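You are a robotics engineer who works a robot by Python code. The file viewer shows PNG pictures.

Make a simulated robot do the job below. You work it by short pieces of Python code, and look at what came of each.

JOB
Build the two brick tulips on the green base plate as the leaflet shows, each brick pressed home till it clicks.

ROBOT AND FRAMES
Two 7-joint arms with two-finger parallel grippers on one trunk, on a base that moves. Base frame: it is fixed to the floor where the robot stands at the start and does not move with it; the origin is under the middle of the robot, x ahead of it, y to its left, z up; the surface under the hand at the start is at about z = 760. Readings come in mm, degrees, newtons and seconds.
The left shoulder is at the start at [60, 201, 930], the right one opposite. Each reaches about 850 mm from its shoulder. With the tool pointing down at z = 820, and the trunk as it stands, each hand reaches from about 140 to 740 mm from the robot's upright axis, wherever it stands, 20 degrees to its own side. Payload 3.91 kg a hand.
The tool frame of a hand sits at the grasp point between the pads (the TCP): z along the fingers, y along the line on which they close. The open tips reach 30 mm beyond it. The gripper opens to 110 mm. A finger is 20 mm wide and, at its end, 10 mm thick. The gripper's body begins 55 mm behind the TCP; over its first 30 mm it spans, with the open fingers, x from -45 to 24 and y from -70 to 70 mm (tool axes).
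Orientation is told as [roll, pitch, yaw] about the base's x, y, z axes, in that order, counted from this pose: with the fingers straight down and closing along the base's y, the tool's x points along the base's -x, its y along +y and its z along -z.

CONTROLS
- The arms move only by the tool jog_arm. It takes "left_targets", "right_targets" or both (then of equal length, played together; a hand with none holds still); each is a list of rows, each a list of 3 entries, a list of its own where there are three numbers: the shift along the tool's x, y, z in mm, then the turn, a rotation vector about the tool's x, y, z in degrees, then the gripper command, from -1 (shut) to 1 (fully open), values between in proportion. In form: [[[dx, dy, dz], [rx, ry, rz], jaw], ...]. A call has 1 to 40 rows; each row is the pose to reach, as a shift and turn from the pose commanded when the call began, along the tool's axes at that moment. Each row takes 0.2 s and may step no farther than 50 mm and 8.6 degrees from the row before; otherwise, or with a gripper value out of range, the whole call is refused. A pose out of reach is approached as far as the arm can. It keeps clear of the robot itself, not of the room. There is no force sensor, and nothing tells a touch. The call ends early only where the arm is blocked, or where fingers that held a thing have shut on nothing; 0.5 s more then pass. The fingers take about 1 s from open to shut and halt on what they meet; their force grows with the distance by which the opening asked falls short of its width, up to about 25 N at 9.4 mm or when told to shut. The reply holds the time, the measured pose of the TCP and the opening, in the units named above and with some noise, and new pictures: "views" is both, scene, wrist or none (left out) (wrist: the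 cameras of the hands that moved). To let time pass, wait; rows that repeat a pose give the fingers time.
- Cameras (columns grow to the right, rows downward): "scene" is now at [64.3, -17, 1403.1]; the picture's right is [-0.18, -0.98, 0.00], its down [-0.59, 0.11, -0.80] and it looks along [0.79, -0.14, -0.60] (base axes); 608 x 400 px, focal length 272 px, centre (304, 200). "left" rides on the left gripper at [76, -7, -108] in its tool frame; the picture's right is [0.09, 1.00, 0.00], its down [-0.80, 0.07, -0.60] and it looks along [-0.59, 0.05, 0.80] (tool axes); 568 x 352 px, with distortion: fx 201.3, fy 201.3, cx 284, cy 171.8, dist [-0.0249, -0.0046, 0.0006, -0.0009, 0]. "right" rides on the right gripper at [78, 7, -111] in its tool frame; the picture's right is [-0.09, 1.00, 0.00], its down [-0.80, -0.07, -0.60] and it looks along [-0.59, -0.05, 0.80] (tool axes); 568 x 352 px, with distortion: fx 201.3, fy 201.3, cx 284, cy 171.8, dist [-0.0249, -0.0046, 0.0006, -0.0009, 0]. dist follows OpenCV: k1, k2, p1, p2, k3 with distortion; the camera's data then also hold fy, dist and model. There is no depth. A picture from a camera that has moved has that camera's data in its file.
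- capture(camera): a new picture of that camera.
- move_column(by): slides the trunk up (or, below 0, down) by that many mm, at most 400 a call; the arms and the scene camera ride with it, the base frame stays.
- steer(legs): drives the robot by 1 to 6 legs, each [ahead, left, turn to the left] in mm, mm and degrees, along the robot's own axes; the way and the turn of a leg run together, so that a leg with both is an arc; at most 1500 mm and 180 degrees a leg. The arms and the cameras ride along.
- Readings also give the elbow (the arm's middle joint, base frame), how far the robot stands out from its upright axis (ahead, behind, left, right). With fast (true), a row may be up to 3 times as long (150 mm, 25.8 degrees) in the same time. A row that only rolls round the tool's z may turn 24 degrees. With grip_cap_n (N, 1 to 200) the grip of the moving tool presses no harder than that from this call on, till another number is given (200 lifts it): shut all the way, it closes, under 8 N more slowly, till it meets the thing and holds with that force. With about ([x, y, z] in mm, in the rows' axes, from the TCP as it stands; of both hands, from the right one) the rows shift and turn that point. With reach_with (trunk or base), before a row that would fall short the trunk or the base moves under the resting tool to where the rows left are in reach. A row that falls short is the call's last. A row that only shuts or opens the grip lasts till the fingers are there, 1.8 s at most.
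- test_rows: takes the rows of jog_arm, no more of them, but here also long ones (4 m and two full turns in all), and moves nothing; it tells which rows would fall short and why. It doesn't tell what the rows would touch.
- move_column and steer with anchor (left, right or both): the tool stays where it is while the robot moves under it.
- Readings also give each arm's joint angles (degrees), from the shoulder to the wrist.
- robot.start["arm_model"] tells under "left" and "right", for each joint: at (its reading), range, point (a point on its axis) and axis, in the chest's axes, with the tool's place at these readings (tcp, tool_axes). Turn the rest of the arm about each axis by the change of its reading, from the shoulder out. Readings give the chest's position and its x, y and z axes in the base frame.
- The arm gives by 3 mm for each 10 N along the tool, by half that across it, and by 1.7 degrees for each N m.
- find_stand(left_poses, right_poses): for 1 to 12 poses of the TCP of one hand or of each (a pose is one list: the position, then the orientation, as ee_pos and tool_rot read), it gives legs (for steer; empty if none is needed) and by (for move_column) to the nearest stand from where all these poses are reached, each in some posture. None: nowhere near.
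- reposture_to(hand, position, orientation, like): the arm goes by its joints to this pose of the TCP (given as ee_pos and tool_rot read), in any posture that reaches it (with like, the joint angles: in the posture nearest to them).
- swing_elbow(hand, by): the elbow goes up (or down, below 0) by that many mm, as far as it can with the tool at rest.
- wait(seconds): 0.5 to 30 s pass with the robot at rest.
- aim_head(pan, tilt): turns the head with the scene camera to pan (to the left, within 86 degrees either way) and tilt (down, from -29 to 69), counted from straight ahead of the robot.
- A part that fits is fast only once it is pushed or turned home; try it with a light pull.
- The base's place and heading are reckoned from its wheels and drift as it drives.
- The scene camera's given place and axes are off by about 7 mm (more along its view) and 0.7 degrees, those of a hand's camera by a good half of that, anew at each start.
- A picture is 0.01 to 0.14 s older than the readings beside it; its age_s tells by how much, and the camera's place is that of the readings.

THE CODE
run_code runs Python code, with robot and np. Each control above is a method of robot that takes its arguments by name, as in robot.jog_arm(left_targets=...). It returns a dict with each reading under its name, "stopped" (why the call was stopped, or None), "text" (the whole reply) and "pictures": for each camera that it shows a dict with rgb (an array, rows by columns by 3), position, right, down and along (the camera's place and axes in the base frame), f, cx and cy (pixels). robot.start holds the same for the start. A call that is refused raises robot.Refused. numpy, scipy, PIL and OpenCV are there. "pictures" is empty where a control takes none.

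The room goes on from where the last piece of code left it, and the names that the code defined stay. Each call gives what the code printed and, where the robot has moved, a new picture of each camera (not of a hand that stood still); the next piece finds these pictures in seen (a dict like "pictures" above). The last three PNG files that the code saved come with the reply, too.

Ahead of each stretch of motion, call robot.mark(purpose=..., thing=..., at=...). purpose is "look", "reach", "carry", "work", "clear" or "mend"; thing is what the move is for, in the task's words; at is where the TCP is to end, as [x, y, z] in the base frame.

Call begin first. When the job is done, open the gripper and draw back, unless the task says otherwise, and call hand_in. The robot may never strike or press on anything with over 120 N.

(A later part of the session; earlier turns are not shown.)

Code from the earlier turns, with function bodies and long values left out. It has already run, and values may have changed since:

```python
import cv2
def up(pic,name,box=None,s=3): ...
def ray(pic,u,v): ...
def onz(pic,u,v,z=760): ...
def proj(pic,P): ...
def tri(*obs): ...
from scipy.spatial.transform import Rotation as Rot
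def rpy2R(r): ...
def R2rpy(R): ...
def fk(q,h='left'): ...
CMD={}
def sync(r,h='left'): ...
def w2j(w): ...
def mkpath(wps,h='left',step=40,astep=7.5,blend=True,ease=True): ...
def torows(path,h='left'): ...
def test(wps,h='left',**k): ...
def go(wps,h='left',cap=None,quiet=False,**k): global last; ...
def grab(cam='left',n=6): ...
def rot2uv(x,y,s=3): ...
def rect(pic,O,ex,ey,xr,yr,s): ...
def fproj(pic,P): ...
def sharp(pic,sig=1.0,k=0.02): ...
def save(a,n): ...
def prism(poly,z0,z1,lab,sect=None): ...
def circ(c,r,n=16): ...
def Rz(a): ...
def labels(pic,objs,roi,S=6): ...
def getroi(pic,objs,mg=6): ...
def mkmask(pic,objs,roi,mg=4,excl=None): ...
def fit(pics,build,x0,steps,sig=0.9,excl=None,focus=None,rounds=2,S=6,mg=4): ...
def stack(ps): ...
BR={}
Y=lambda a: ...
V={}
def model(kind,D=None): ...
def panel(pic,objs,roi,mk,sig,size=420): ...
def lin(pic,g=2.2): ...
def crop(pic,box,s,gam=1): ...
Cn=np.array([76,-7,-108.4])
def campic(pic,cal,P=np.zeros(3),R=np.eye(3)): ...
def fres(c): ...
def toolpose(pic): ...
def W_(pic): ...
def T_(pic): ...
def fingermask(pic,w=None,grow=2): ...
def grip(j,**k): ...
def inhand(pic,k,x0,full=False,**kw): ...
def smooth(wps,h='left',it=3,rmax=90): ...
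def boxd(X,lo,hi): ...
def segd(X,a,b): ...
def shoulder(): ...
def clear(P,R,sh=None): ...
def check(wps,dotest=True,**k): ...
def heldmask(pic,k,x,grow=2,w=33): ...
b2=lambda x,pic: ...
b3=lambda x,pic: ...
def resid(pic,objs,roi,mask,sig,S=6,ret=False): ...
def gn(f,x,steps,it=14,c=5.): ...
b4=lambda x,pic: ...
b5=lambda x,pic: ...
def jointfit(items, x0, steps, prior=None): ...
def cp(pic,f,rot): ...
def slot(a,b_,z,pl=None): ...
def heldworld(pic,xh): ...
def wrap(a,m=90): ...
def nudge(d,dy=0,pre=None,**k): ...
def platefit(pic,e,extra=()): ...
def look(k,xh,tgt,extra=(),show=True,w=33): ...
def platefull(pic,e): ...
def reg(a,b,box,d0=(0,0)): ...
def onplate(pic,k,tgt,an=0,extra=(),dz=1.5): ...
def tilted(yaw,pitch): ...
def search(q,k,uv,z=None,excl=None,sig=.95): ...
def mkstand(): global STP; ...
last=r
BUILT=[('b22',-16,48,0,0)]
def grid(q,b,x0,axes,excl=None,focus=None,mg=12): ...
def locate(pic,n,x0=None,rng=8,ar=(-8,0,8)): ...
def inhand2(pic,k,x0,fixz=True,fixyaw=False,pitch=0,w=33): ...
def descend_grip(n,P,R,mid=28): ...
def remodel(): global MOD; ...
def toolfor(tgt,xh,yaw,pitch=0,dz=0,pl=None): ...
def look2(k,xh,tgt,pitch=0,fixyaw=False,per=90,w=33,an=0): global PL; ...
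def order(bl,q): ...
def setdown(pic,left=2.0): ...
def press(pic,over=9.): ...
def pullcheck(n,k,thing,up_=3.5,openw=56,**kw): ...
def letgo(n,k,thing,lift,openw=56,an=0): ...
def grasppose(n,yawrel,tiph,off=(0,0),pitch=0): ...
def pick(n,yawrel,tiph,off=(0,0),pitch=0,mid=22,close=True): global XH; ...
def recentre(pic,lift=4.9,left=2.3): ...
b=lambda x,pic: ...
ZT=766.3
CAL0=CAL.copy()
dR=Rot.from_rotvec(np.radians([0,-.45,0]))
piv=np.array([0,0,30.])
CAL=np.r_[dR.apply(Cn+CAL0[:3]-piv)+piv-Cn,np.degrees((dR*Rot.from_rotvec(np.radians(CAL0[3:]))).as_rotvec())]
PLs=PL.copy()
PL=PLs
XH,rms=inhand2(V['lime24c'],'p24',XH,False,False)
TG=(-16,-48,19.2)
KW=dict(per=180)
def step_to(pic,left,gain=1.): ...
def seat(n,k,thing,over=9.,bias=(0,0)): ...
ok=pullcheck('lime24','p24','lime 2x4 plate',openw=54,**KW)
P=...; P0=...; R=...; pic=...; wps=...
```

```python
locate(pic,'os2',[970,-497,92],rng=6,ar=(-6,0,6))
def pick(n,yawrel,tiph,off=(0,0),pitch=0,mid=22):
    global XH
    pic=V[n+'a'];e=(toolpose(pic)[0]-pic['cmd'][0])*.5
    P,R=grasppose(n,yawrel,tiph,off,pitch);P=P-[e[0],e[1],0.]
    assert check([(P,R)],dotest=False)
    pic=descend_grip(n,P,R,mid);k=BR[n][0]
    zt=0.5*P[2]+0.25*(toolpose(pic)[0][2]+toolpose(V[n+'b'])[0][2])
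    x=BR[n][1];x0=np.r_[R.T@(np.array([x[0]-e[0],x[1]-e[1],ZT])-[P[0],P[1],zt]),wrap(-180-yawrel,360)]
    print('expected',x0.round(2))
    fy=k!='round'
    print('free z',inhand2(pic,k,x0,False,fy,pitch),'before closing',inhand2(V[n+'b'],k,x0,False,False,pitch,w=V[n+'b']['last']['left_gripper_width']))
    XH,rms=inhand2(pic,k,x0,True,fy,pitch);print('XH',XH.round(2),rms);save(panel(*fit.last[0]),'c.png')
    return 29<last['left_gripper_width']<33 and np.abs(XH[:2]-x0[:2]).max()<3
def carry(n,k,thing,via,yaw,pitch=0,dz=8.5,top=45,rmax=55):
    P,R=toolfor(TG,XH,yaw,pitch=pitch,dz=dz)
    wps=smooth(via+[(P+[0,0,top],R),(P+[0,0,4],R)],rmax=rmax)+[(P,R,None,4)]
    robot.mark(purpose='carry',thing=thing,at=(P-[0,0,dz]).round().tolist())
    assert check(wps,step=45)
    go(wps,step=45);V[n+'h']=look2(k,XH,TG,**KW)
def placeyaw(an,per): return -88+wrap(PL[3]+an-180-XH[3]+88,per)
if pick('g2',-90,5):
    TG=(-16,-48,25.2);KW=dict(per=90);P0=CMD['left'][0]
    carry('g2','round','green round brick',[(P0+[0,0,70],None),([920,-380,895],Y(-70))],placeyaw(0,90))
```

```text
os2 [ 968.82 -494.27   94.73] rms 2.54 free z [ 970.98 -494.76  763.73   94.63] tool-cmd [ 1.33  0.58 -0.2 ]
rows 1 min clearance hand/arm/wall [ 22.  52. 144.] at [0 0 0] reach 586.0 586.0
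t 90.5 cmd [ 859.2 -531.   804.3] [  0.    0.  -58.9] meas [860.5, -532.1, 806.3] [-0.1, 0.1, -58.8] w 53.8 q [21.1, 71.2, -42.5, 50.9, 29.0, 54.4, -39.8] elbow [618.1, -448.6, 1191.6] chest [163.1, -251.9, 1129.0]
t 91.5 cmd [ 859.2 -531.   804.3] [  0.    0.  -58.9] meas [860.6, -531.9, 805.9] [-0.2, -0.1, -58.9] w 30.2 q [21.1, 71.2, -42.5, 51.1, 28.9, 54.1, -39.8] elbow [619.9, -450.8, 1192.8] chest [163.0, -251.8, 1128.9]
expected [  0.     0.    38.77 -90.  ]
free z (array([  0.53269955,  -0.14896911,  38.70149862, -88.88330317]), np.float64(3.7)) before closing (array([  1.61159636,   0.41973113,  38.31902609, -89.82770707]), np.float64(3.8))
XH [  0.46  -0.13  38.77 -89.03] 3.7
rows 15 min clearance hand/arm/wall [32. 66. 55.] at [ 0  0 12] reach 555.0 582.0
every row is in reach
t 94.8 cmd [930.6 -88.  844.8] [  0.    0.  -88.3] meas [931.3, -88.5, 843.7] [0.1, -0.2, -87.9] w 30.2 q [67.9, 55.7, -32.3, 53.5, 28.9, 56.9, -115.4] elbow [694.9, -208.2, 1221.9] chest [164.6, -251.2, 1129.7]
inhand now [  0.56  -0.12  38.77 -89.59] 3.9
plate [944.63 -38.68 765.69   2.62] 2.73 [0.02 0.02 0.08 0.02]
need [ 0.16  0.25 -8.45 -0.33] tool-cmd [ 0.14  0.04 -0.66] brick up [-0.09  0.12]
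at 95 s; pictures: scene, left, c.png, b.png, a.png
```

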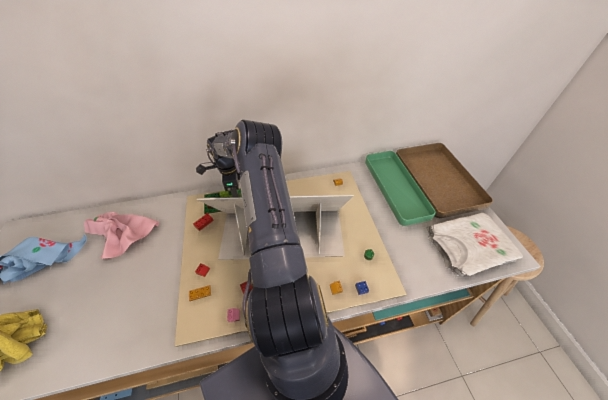

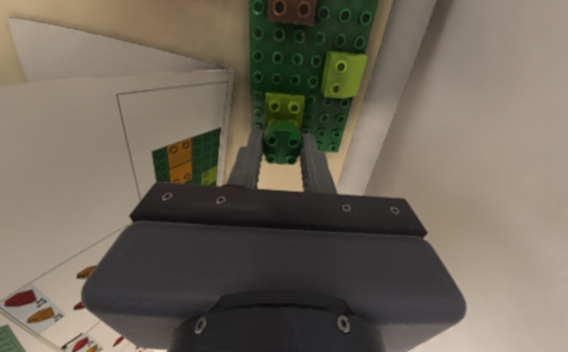

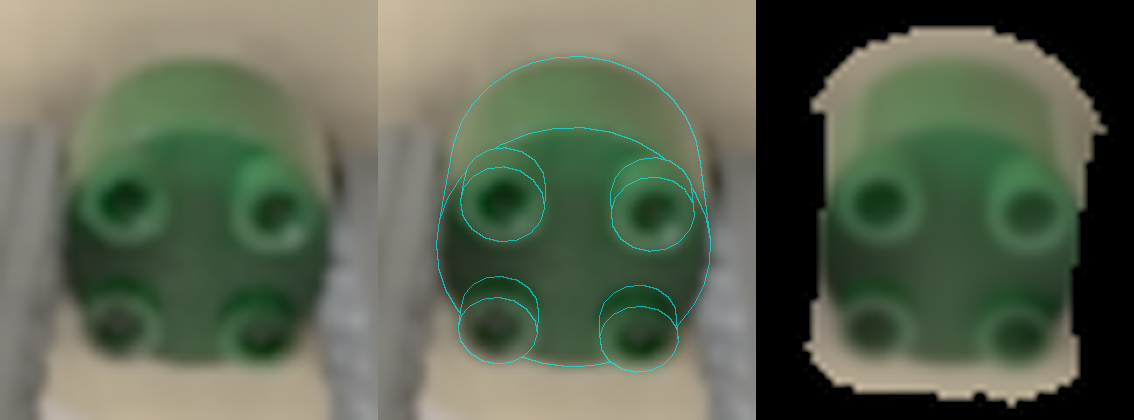

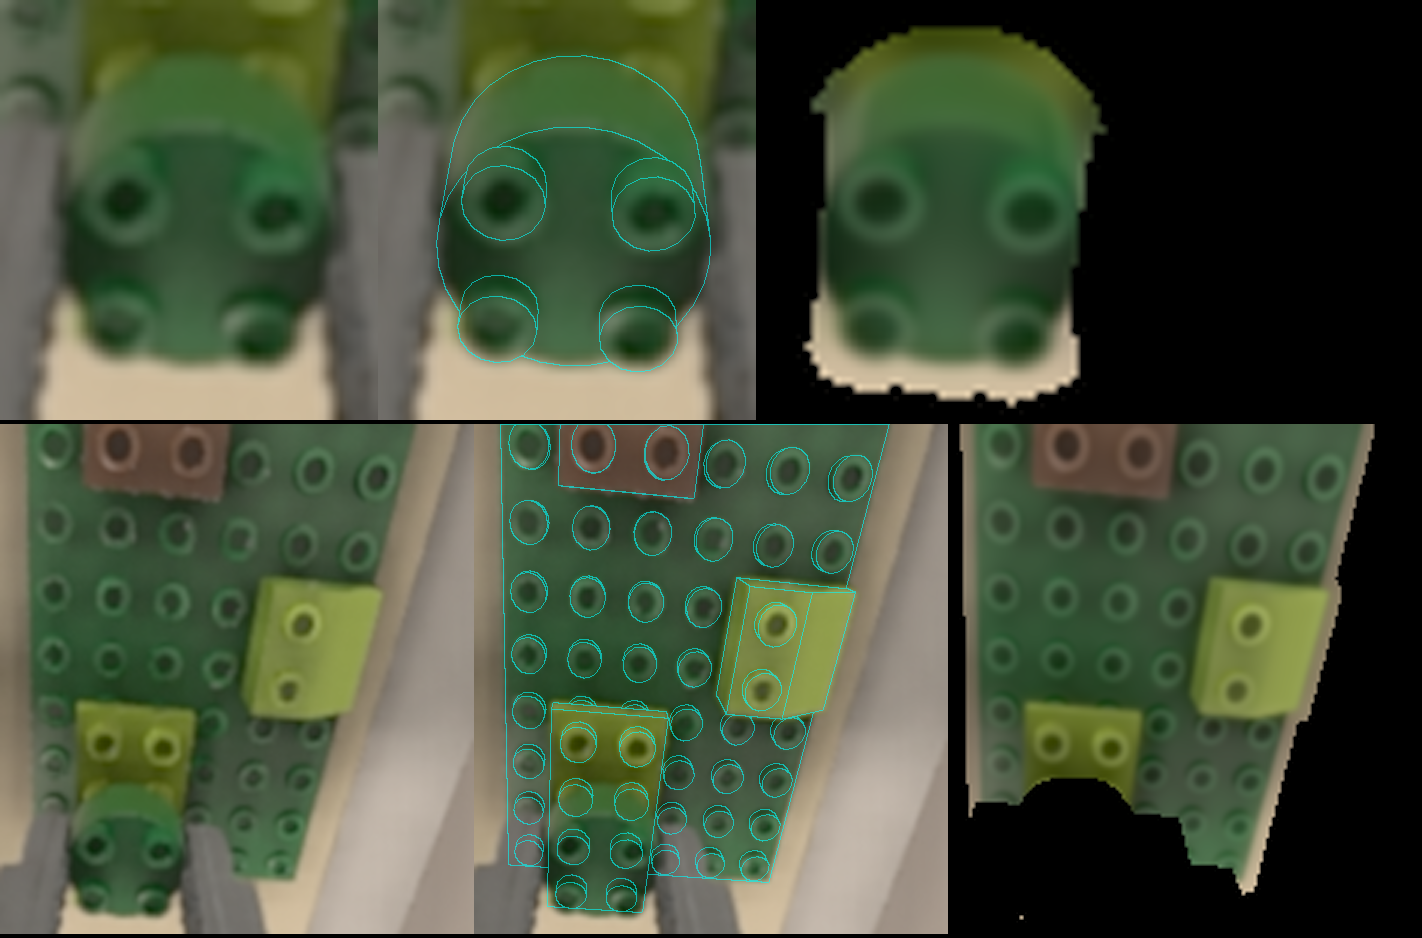

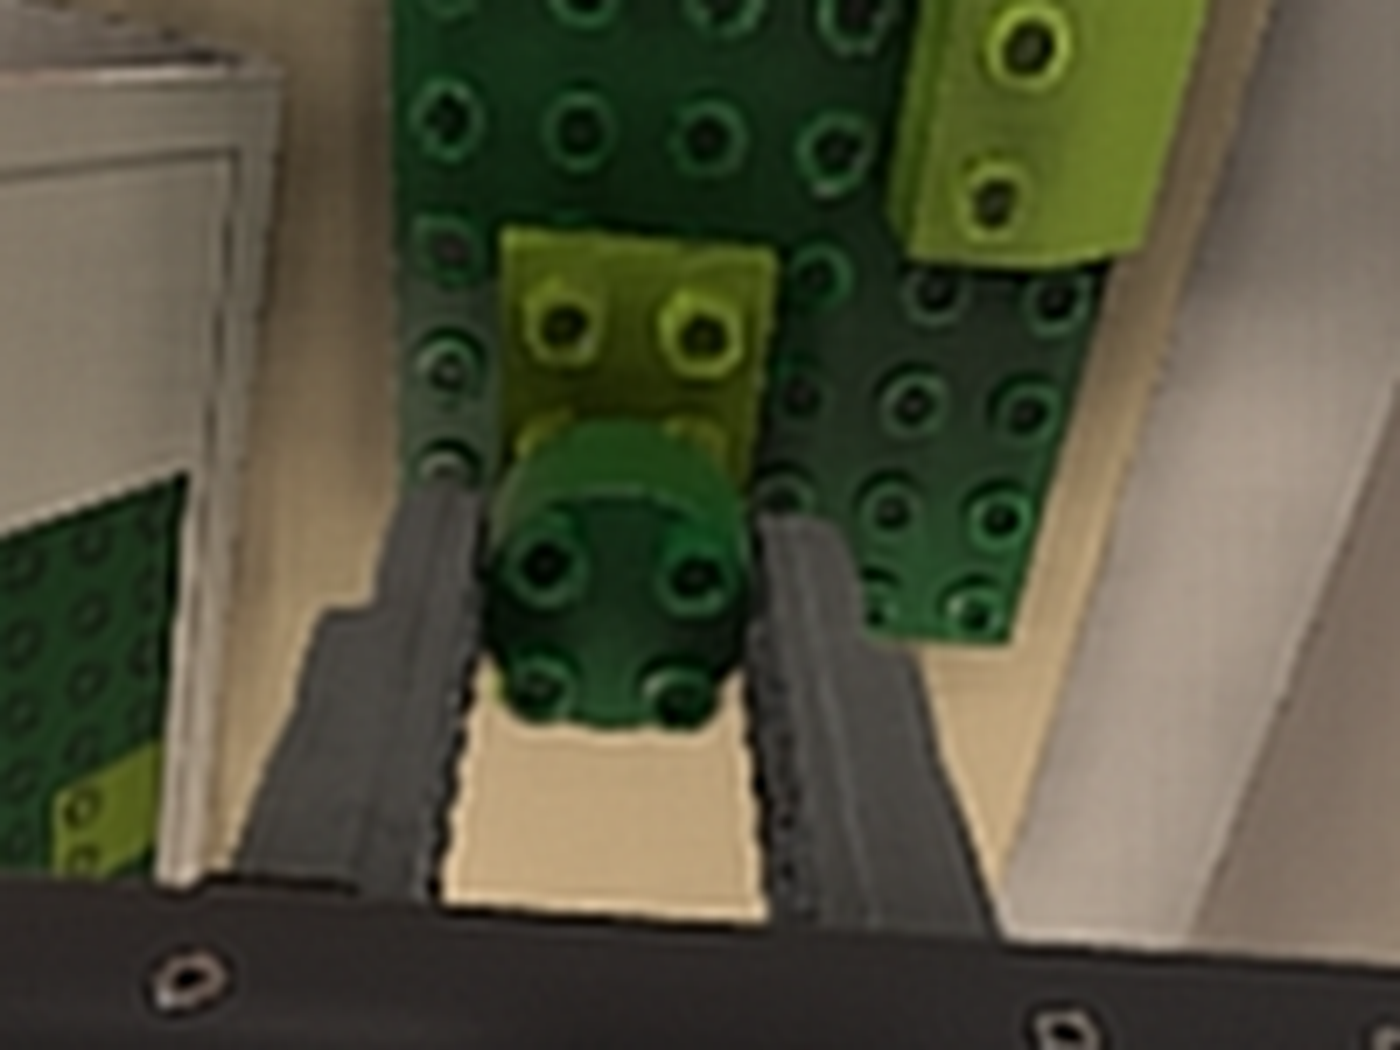

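```python
XH[3]=-89.3;V['g2h']['need'][3]-=.27
seat('g2','round','green round brick')
```

```text
t 95.8 cmd [930.8 -87.8 838.1] [  0.    0.  -88.9] meas [931.9, -88.6, 838.8] [-0.1, 0.0, -88.8] w 30.2 q [68.3, 56.6, -32.0, 52.2, 28.6, 57.2, -115.8] elbow [696.6, -207.5, 1213.8] chest [164.1, -251.2, 1129.8]
inhand now [  0.3   -0.15  38.77 -89.78] 3.96
plate [946.27 -39.22 765.54   1.98] 2.78 [0.02 0.02 0.08 0.02]
need [-0.05 -0.3  -4.04  0.09] tool-cmd [ 1.45 -0.15  1.43] brick up [ 0.17 -0.03]
t 96.9 cmd [931.  -87.8 826.5] [  0.    0.  -88.9] meas [931.8, -87.7, 836.8] [0.0, 0.0, -88.8] w 30.2 q [68.7, 57.4, -31.8, 51.4, 28.7, 57.1, -115.7] elbow [699.3, -204.5, 1210.0] chest [161.7, -251.9, 1131.6]
inhand now [  0.5   -0.17  38.77 -90.41] 5.06
plate [945.78 -38.73 766.22   1.92] 2.86 [0.02 0.02 0.07 0.02]
need [-0.07 -0.28 -0.6   0.09] tool-cmd [ 0.63  0.35 10.28] brick up [ 0.02 -0.01]
at 97 s; pictures: scene, left, b.png, a.png
```

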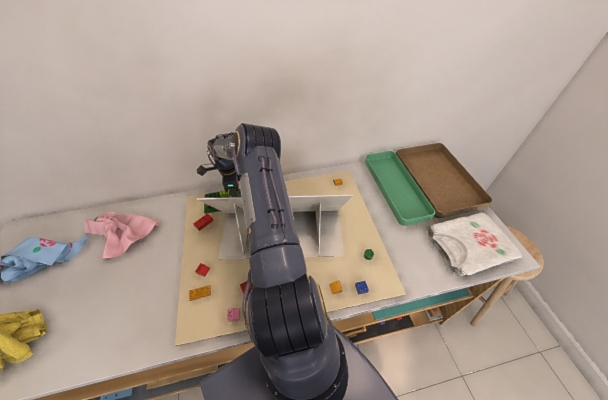

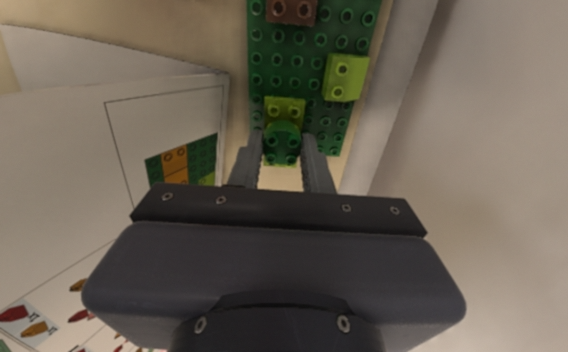

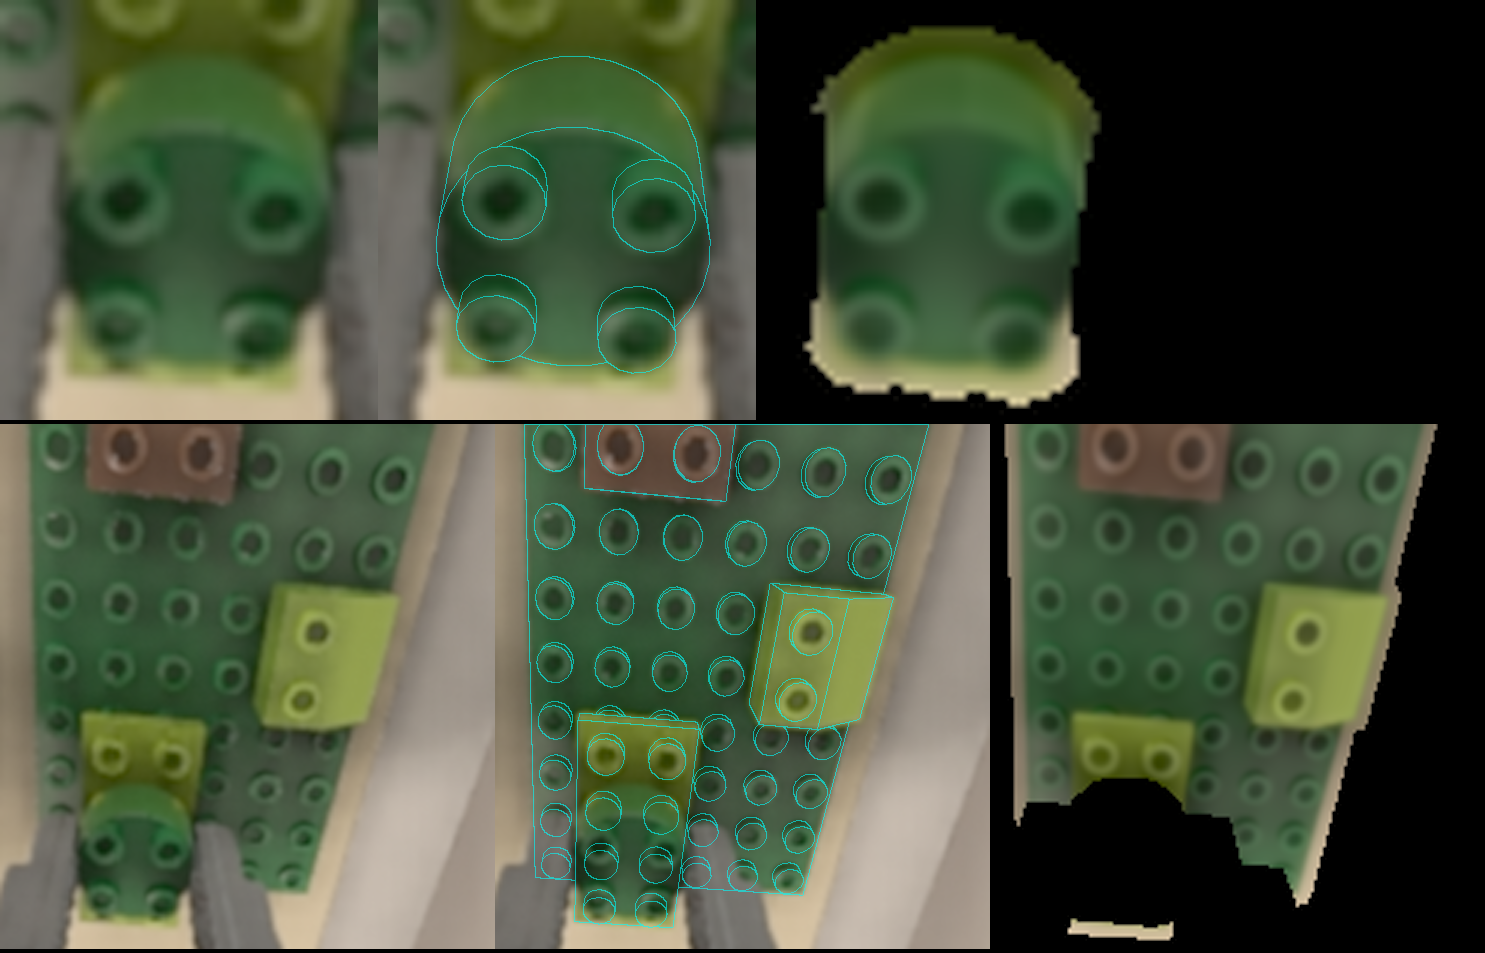

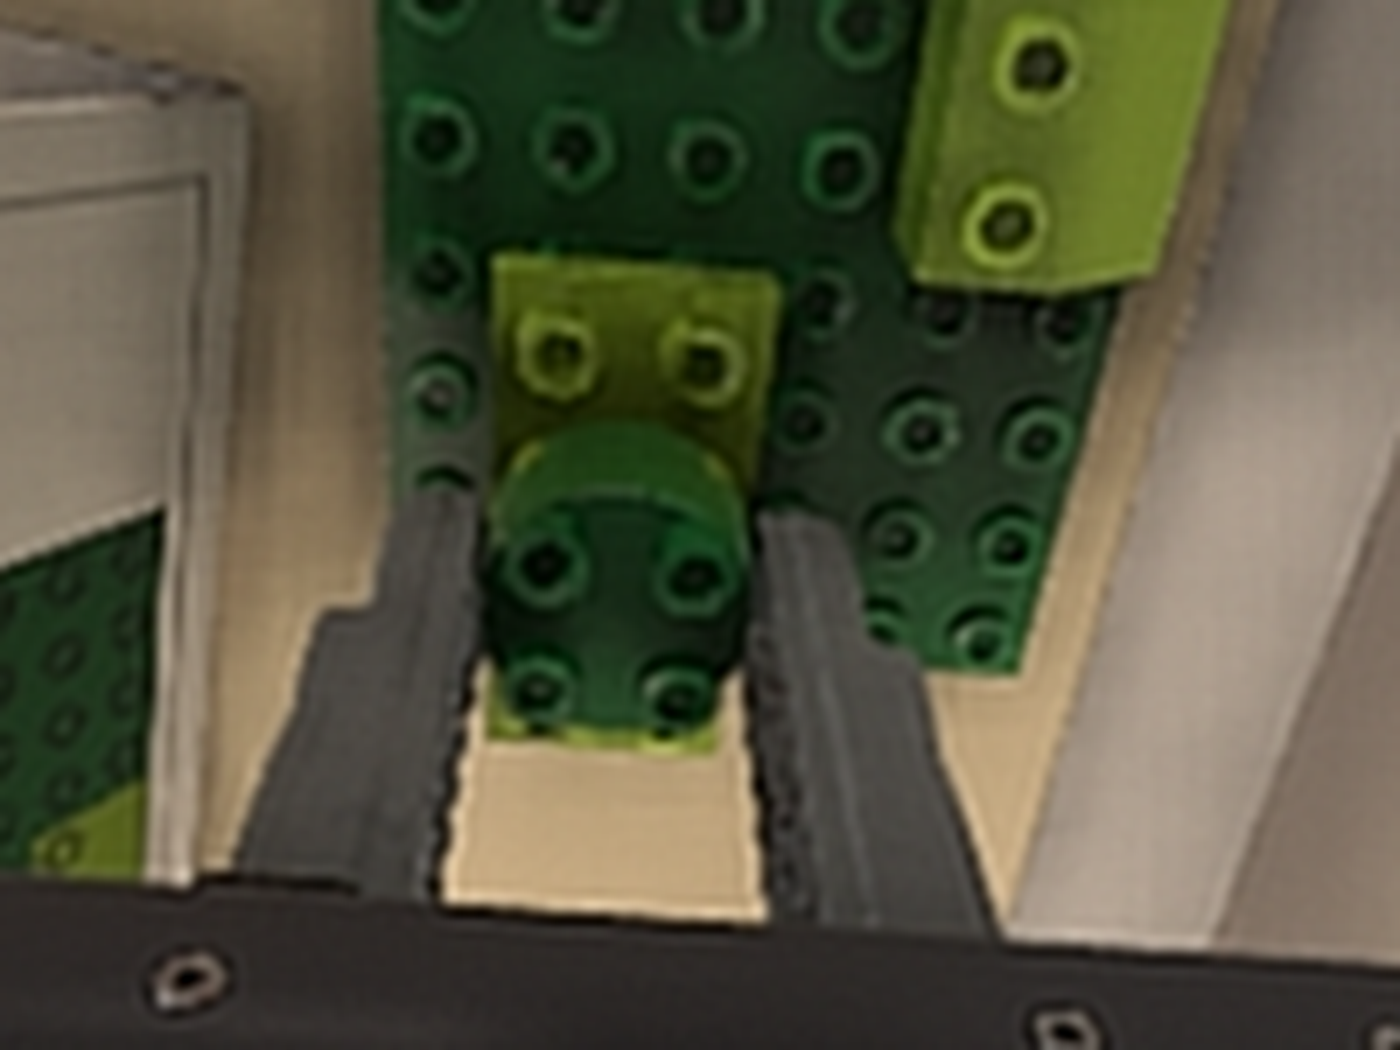

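```python
ok=pullcheck('g2','round','green round brick',openw=54,**KW)
if ok:
    BR['g1']=('round',np.array([624,-516.3,2.5]))
    P,R=grasppose('g1',-90,5);P0=CMD['left'][0]
    wps=smooth([(P0+[0,0,55],None),([910,-420,890],None),([790,-605,885],None),([640,-585,875],R),(P+[0,0,62],R),(P+[0,0,36],R)],rmax=70)
    robot.mark(purpose='reach',thing='green round brick',at=P.round().tolist())
    if check(wps,step=45):
        r=go(wps,step=45)
        V['g1a']=pic=grab();locate(pic,'g1',rng=4,ar=(0,));up(sharp(pic),'a.png',(0,0,568,220),3)
```

```text
t 98.0 cmd [930.8 -87.8 840.4] [  0.    0.  -88.9] meas [931.4, -87.9, 840.7] [-0.1, -0.1, -88.8] w 30.2 q [68.4, 56.3, -31.7, 52.6, 28.3, 57.1, -116.0] elbow [692.6, -204.0, 1219.9] chest [164.1, -250.9, 1130.3]
inhand now [  0.49  -0.17  38.77 -90.24] 4.94
plate [945.81 -39.3  769.91   1.91] 2.64 [0.02 0.02 0.07 0.02]
need [-0.01 -0.3  -0.76  0.12] tool-cmd [ 0.84 -0.16  0.27] brick up [0.1  0.03]
change on pull [ 0.06 -0.03 -0.16  0.03] plate lifted 3.61
t 98.7 cmd [930.8 -87.8 836.3] [  0.    0.  -88.9] meas [931.4, -89.6, 836.5] [-0.1, -0.1, -88.8] w 30.2 q [68.4, 56.7, -31.5, 52.5, 28.4, 56.7, -115.9] elbow [694.5, -202.4, 1215.1] chest [164.0, -251.0, 1130.4]
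t 99.7 cmd [930.8 -87.8 836.3] [  0.    0.  -88.9] meas [931.8, -87.4, 835.7] [-0.1, -0.1, -88.8] w 54.2 q [68.6, 56.8, -31.6, 52.2, 28.3, 56.9, -115.8] elbow [698.0, -204.3, 1214.0] chest [164.0, -251.0, 1130.4]
released; plate [946.23 -39.01 765.58   1.86] 2.91
rows 20 min clearance hand/arm/wall [29. 48. 54.] at [16 19  0] reach 390.0 580.0
every row is in reach
t 104.2 cmd [ 624.  -516.3  840.3] [  0.    0.  -87.5] meas [624.6, -517.0, 838.9] [0.2, 0.1, -87.5] w 54.2 q [-5.5, 52.6, -36.7, 106.1, 24.1, 22.6, -59.1] elbow [516.8, -457.5, 1330.0] chest [162.6, -253.5, 1129.6]
g1 [ 623.84 -515.47    2.63] rms 2.83 free z [ 623.84 -515.54  766.21    2.61] tool-cmd [ 0.48 -0.21 -1.11]
at 104 s; pictures: scene, left, b.png, a.png
```

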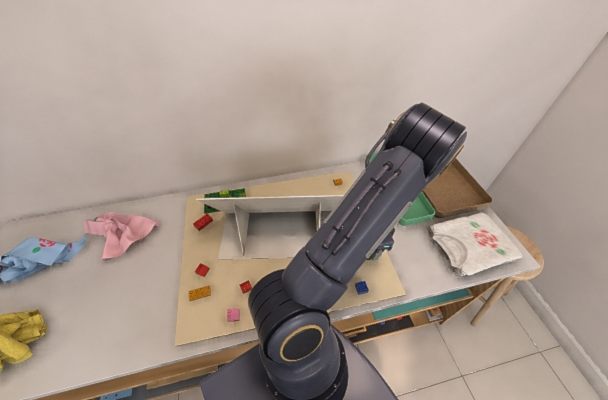

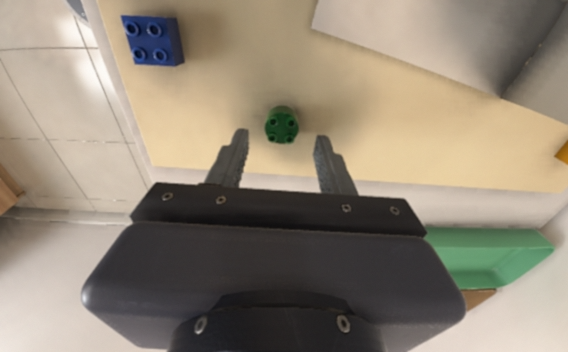

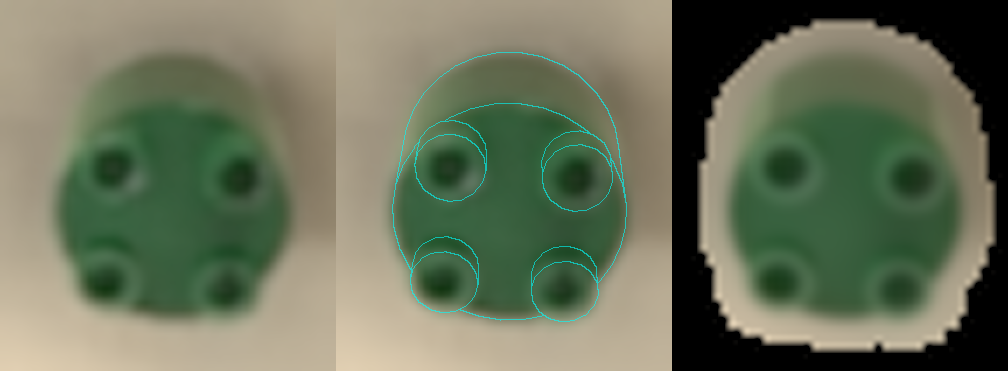

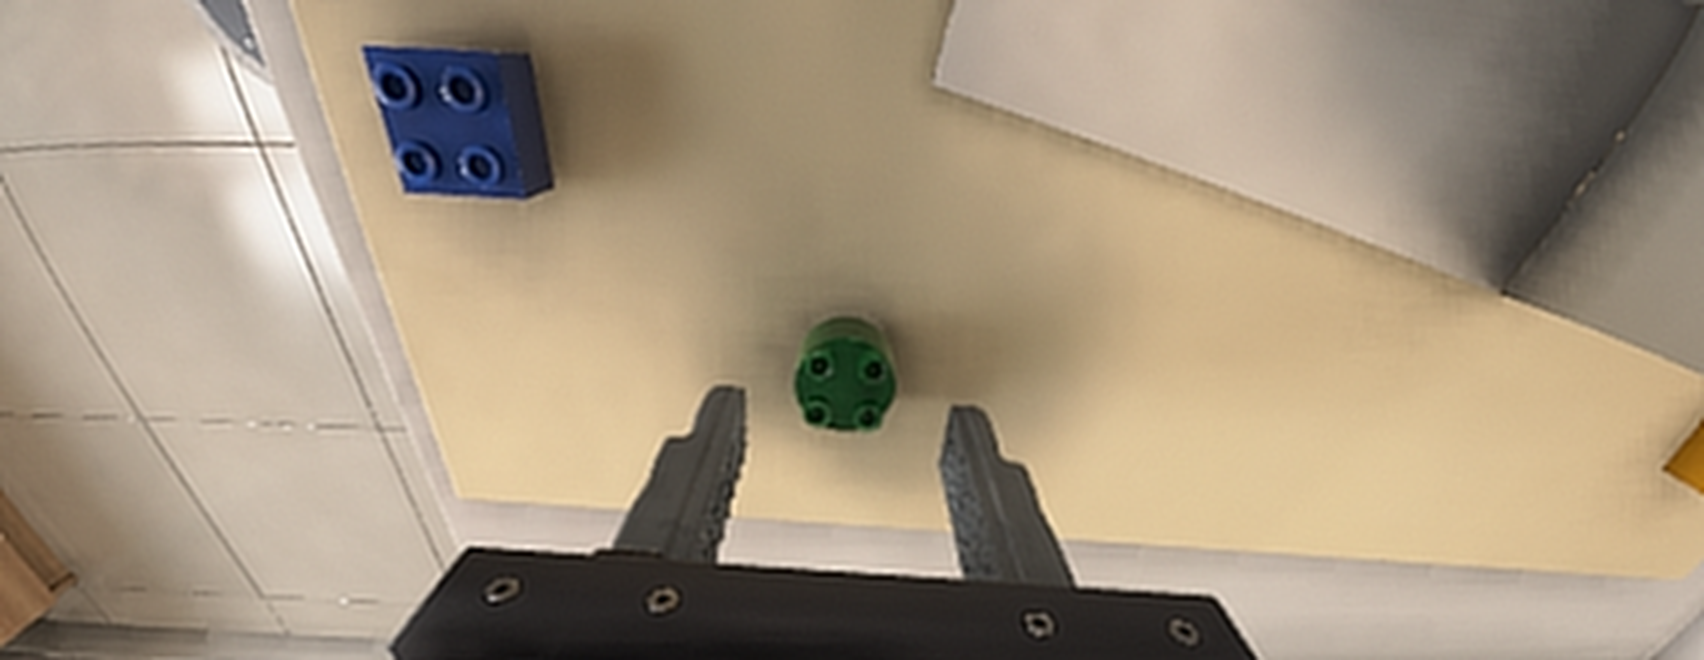

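```python
if pick('g1',-90,5):
    TG=(-16,48,19.2);KW=dict(per=90);P0=CMD['left'][0]
    carry('g1','round','green round brick',[(P0+[0,-5,55],None),([645,-590,878],None),([795,-605,888],None),([912,-420,895],None)],placeyaw(0,90),top=55,rmax=55)
```

```text
rows 1 min clearance hand/arm/wall [ 51.  37. 391.] at [0 0 0] reach 399.0 399.0
t 105.0 cmd [ 623.6 -515.4  804.3] [  0.    0.  -87.4] meas [623.9, -515.4, 804.7] [0.2, 0.2, -87.5] w 54.2 q [-1.3, 56.9, -32.9, 104.5, 25.0, 18.6, -60.1] elbow [534.6, -467.1, 1304.5] chest [162.7, -253.5, 1129.6]
t 106.2 cmd [ 623.6 -515.4  804.3] [  0.    0.  -87.4] meas [624.1, -515.5, 804.8] [0.0, 0.3, -87.5] w 30.2 q [-1.3, 57.0, -33.0, 104.3, 24.9, 18.9, -60.0] elbow [534.6, -467.1, 1304.5] chest [162.4, -253.3, 1129.6]
expected [  0.     0.    38.23 -90.  ]
free z (array([  0.21536317,  -0.08823679,  38.59251978, -89.62672401]), np.float64(3.33)) before closing (array([ -0.18838289,   0.30105114,  38.59647695, -90.25801067]), np.float64(3.43))
XH [  0.46  -0.09  38.23 -89.71] 3.32
rows 23 min clearance hand/arm/wall [33. 45. 50.] at [ 2  0 20] reach 395.0 613.0
every row is in reach
t 111.1 cmd [928.8   8.  838.2] [  0.    0.  -88.4] meas [929.0, 7.8, 838.1] [0.2, 0.0, -88.6] w 30.2 q [80.9, 60.8, -29.7, 40.4, 29.8, 63.0, -122.1] elbow [695.3, -146.4, 1186.3] chest [163.5, -251.2, 1130.2]
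inhand now [  0.53  -0.15  38.23 -90.22] 3.49
plate [945.59 -39.22 765.82   1.77] 3.26 [0.08 0.08 0.2  0.07]
need [-0.87 -0.51 -8.95  0.08] tool-cmd [ 0.17  0.29 -0.03] brick up [-0.21 -0.05]
at 111 s; pictures: scene, left, c.png, b.png, a.png
```

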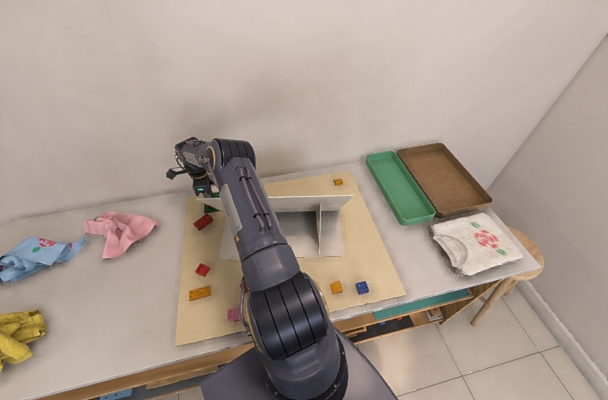

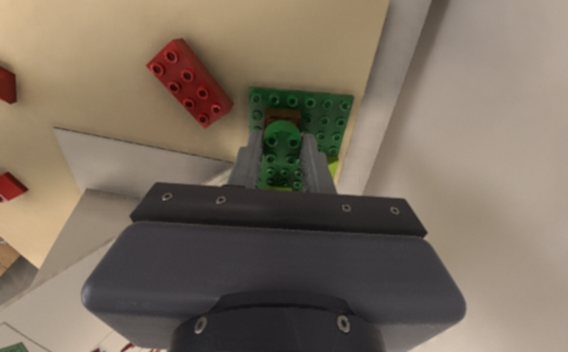

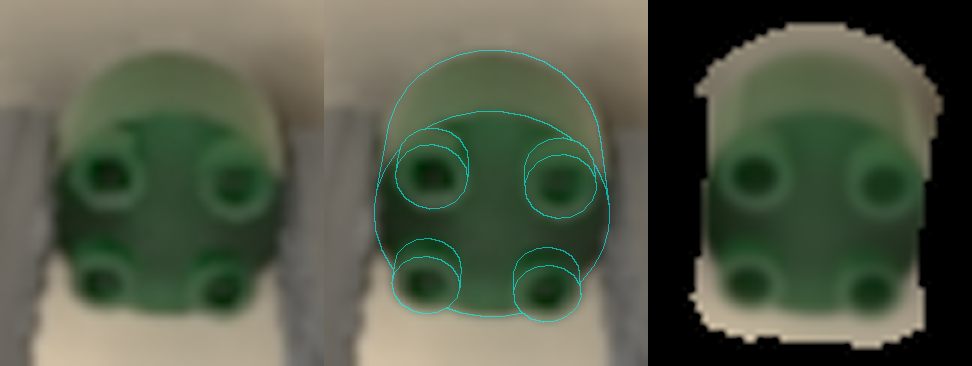

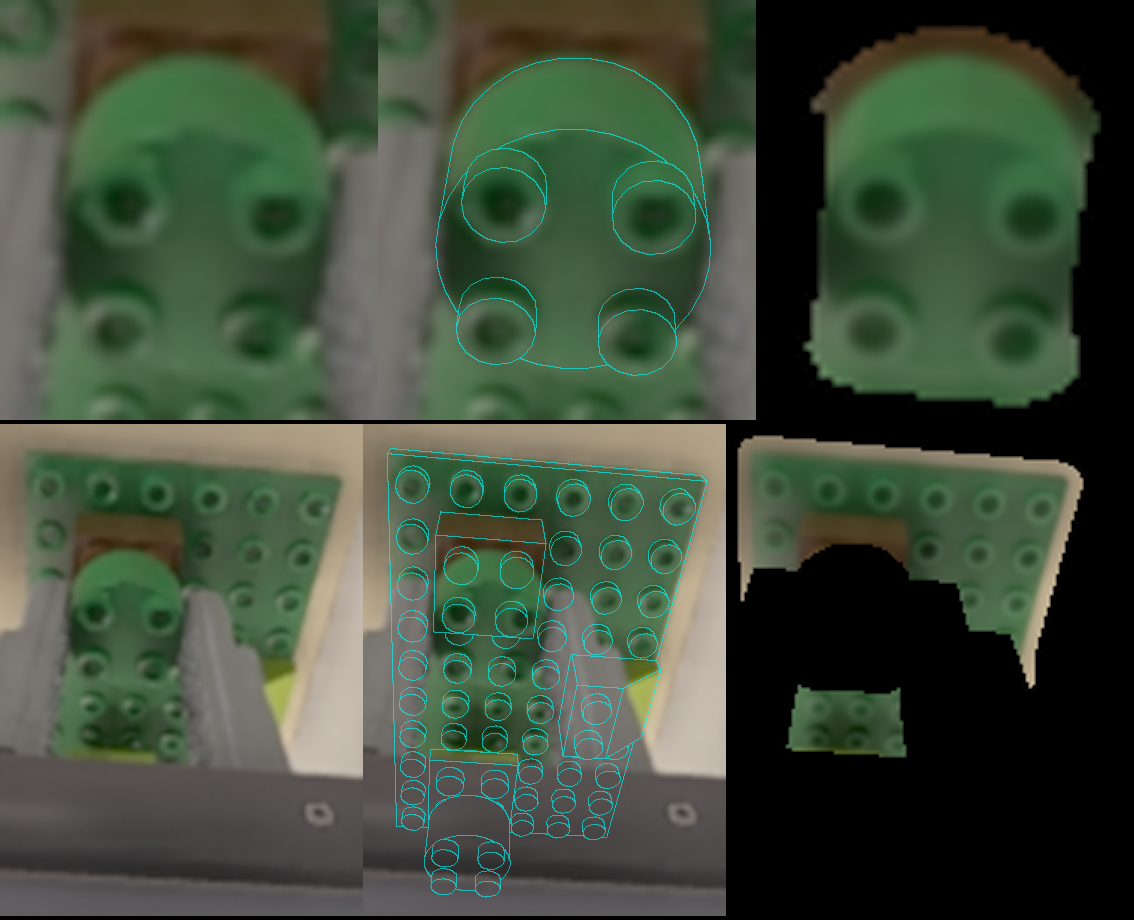

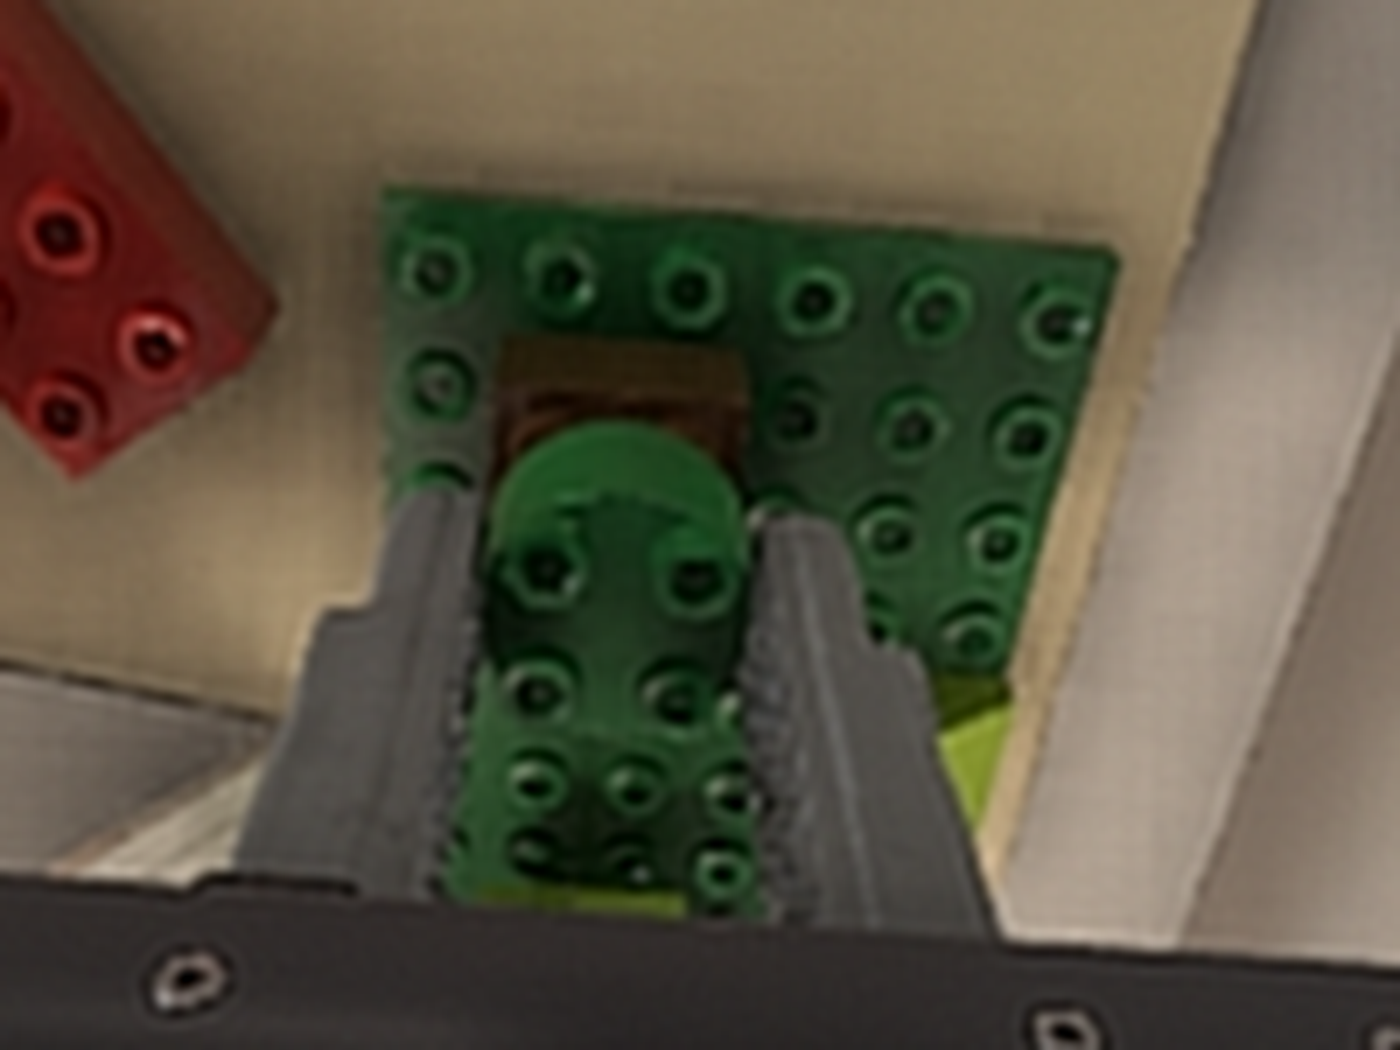

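```python
def seat(n,k,thing,over=9.):
    pic=V[n+'h'];robot.mark(purpose='work',thing=thing,at=(CMD['left'][0]+pic['need'][:3]).round().tolist())
    e=(toolpose(pic)[0]-pic['cmd'][0])[:2]
    pic=dict(pic);pic['need']=pic['need'].copy();pic['need'][:2]+=.4*e
    if np.hypot(*e)>1.6 or np.hypot(*pic['need'][:2])>1.8:
        step_to(pic,5.2);pic=look2(k,XH,TG,**KW);step_to(pic,1.8)
    else: setdown(pic,2.0)
    V[n+'i']=pic=look2(k,XH,TG,**KW)
    if np.abs(pic['need'][:2]).max()<0.5 or pic['need'][2]>-2.6:
        press(pic,over);V[n+'j']=pic=look2(k,XH,TG,**KW);print('sank',round(pic['need'][2]-V[n+'i']['need'][2],2));return True
    print('NOT PRESSED');return False
seat('g1','round','green round brick')
```

```text
t 111.9 cmd [928.    7.6 831.3] [  0.    0.  -88.3] meas [929.4, 7.1, 834.9] [0.2, 0.1, -88.6] w 30.2 q [80.8, 61.3, -29.6, 40.2, 29.7, 62.6, -121.9] elbow [694.1, -142.5, 1179.7] chest [163.0, -251.4, 1130.3]
inhand now [  0.52  -0.16  38.23 -90.17] 3.19
plate [946.   -39.01 766.84   1.77] 2.82 [0.06 0.07 0.16 0.05]
need [-1.06  0.84 -4.77  0.09] tool-cmd [ 1.55 -0.5   3.76] brick up [-0.23 -0.11]
NOT PRESSED
at 112 s; pictures: scene, left, b.png, a.png
```

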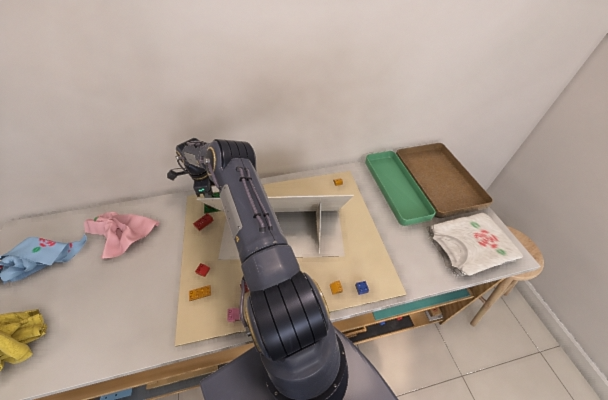

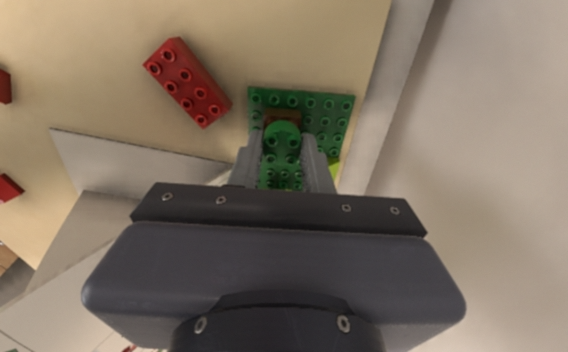

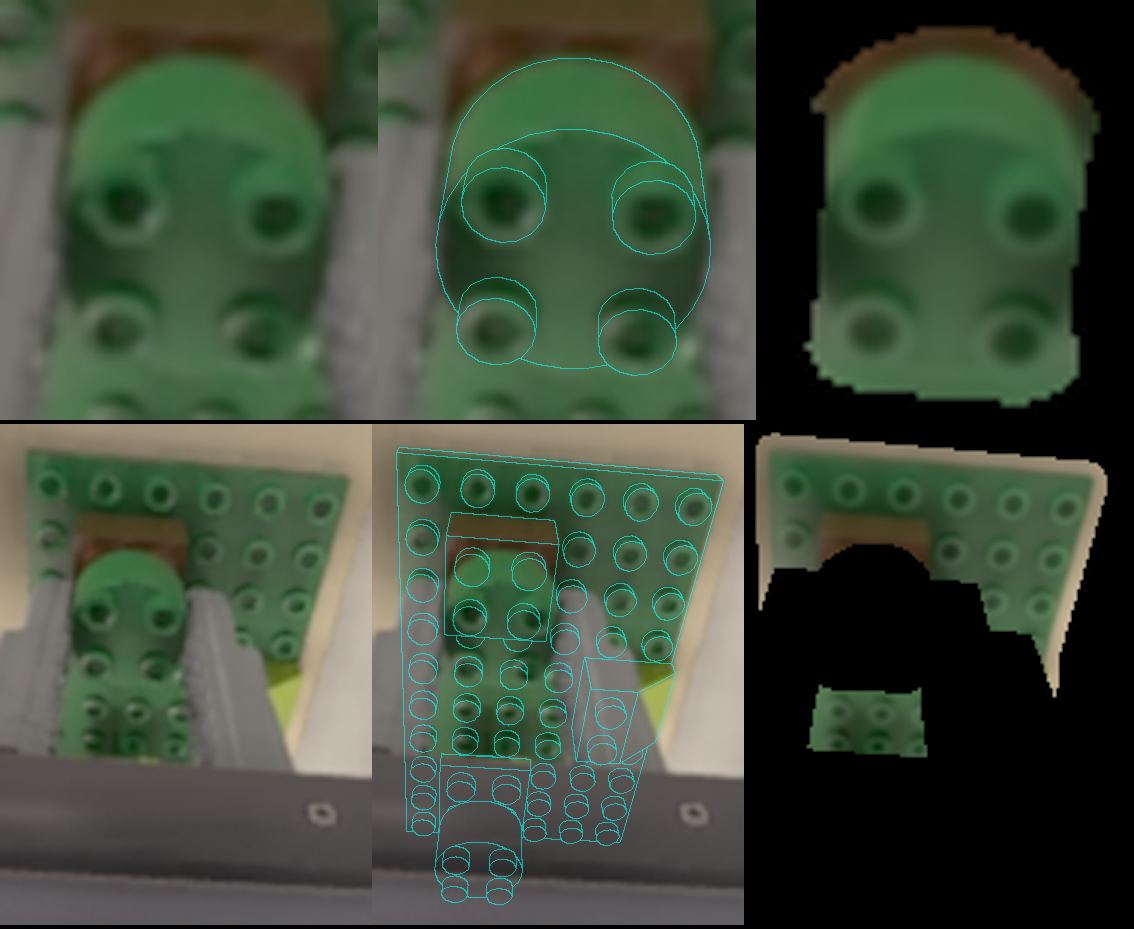

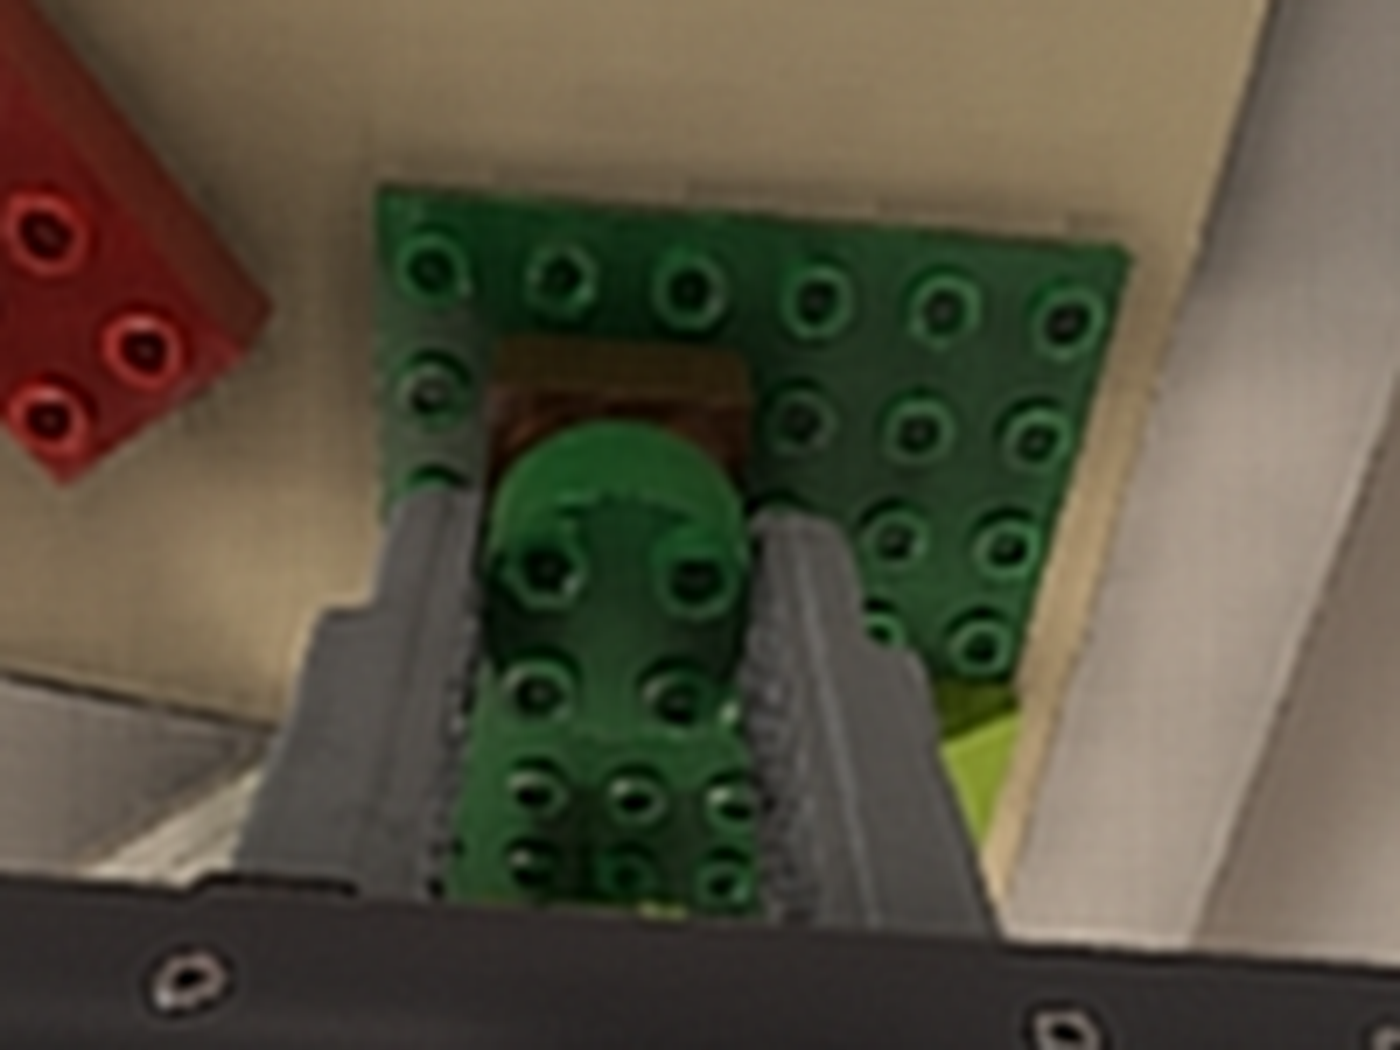

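```python
def again(n,k,thing,over=9.,g=.25):
    pic=V[n+'i'];e=(toolpose(pic)[0]-pic['cmd'][0])[:2]
    pic=dict(pic);pic['need']=pic['need'].copy();pic['need'][:2]+=g*e
    recentre(pic,lift=5.0,left=2.2)
    V[n+'i']=pic=look2(k,XH,TG,**KW)
    if np.abs(pic['need'][:2]).max()<0.5 or pic['need'][2]>-2.6:
        press(pic,over);V[n+'j']=pic=look2(k,XH,TG,**KW);print('sank',round(pic['need'][2]-V[n+'i']['need'][2],2));return True
    print('NOT PRESSED');return False
again('g1','round','green round brick')
```

```text
t 112.8 cmd [927.3   8.3 832.1] [  0.    0.  -88.3] meas [927.2, 8.5, 833.0] [0.1, 0.0, -88.3] w 30.2 q [81.0, 61.4, -29.5, 40.3, 29.7, 62.8, -121.7] elbow [694.1, -142.5, 1179.7] chest [163.1, -251.4, 1130.2]
inhand now [  0.51  -0.13  38.23 -90.4 ] 3.35
plate [944.   -39.06 766.06   1.58] 2.99 [0.07 0.08 0.18 0.06]
need [-0.26 -0.36 -3.9  -0.41] tool-cmd [-0.31  0.07  1.24] brick up [-0.06 -0.01]
t 113.7 cmd [927.5   8.3 820.5] [  0.    0.  -88.3] meas [928.4, 8.2, 831.1] [0.1, 0.0, -88.3] w 30.2 q [81.4, 62.3, -29.3, 39.1, 29.7, 63.0, -121.4] elbow [694.6, -144.1, 1177.7] chest [162.1, -251.4, 1130.5]
inhand now [  0.51  -0.15  38.23 -90.49] 3.48
plate [945.02 -39.33 766.55   1.68] 2.98 [0.07 0.07 0.16 0.06]
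need [-0.26 -0.67 -0.75 -0.34] tool-cmd [ 0.41  0.05 10.24] brick up [-0.09 -0.06]
sank 3.15
at 114 s; pictures: scene, left, b.png, a.png
```

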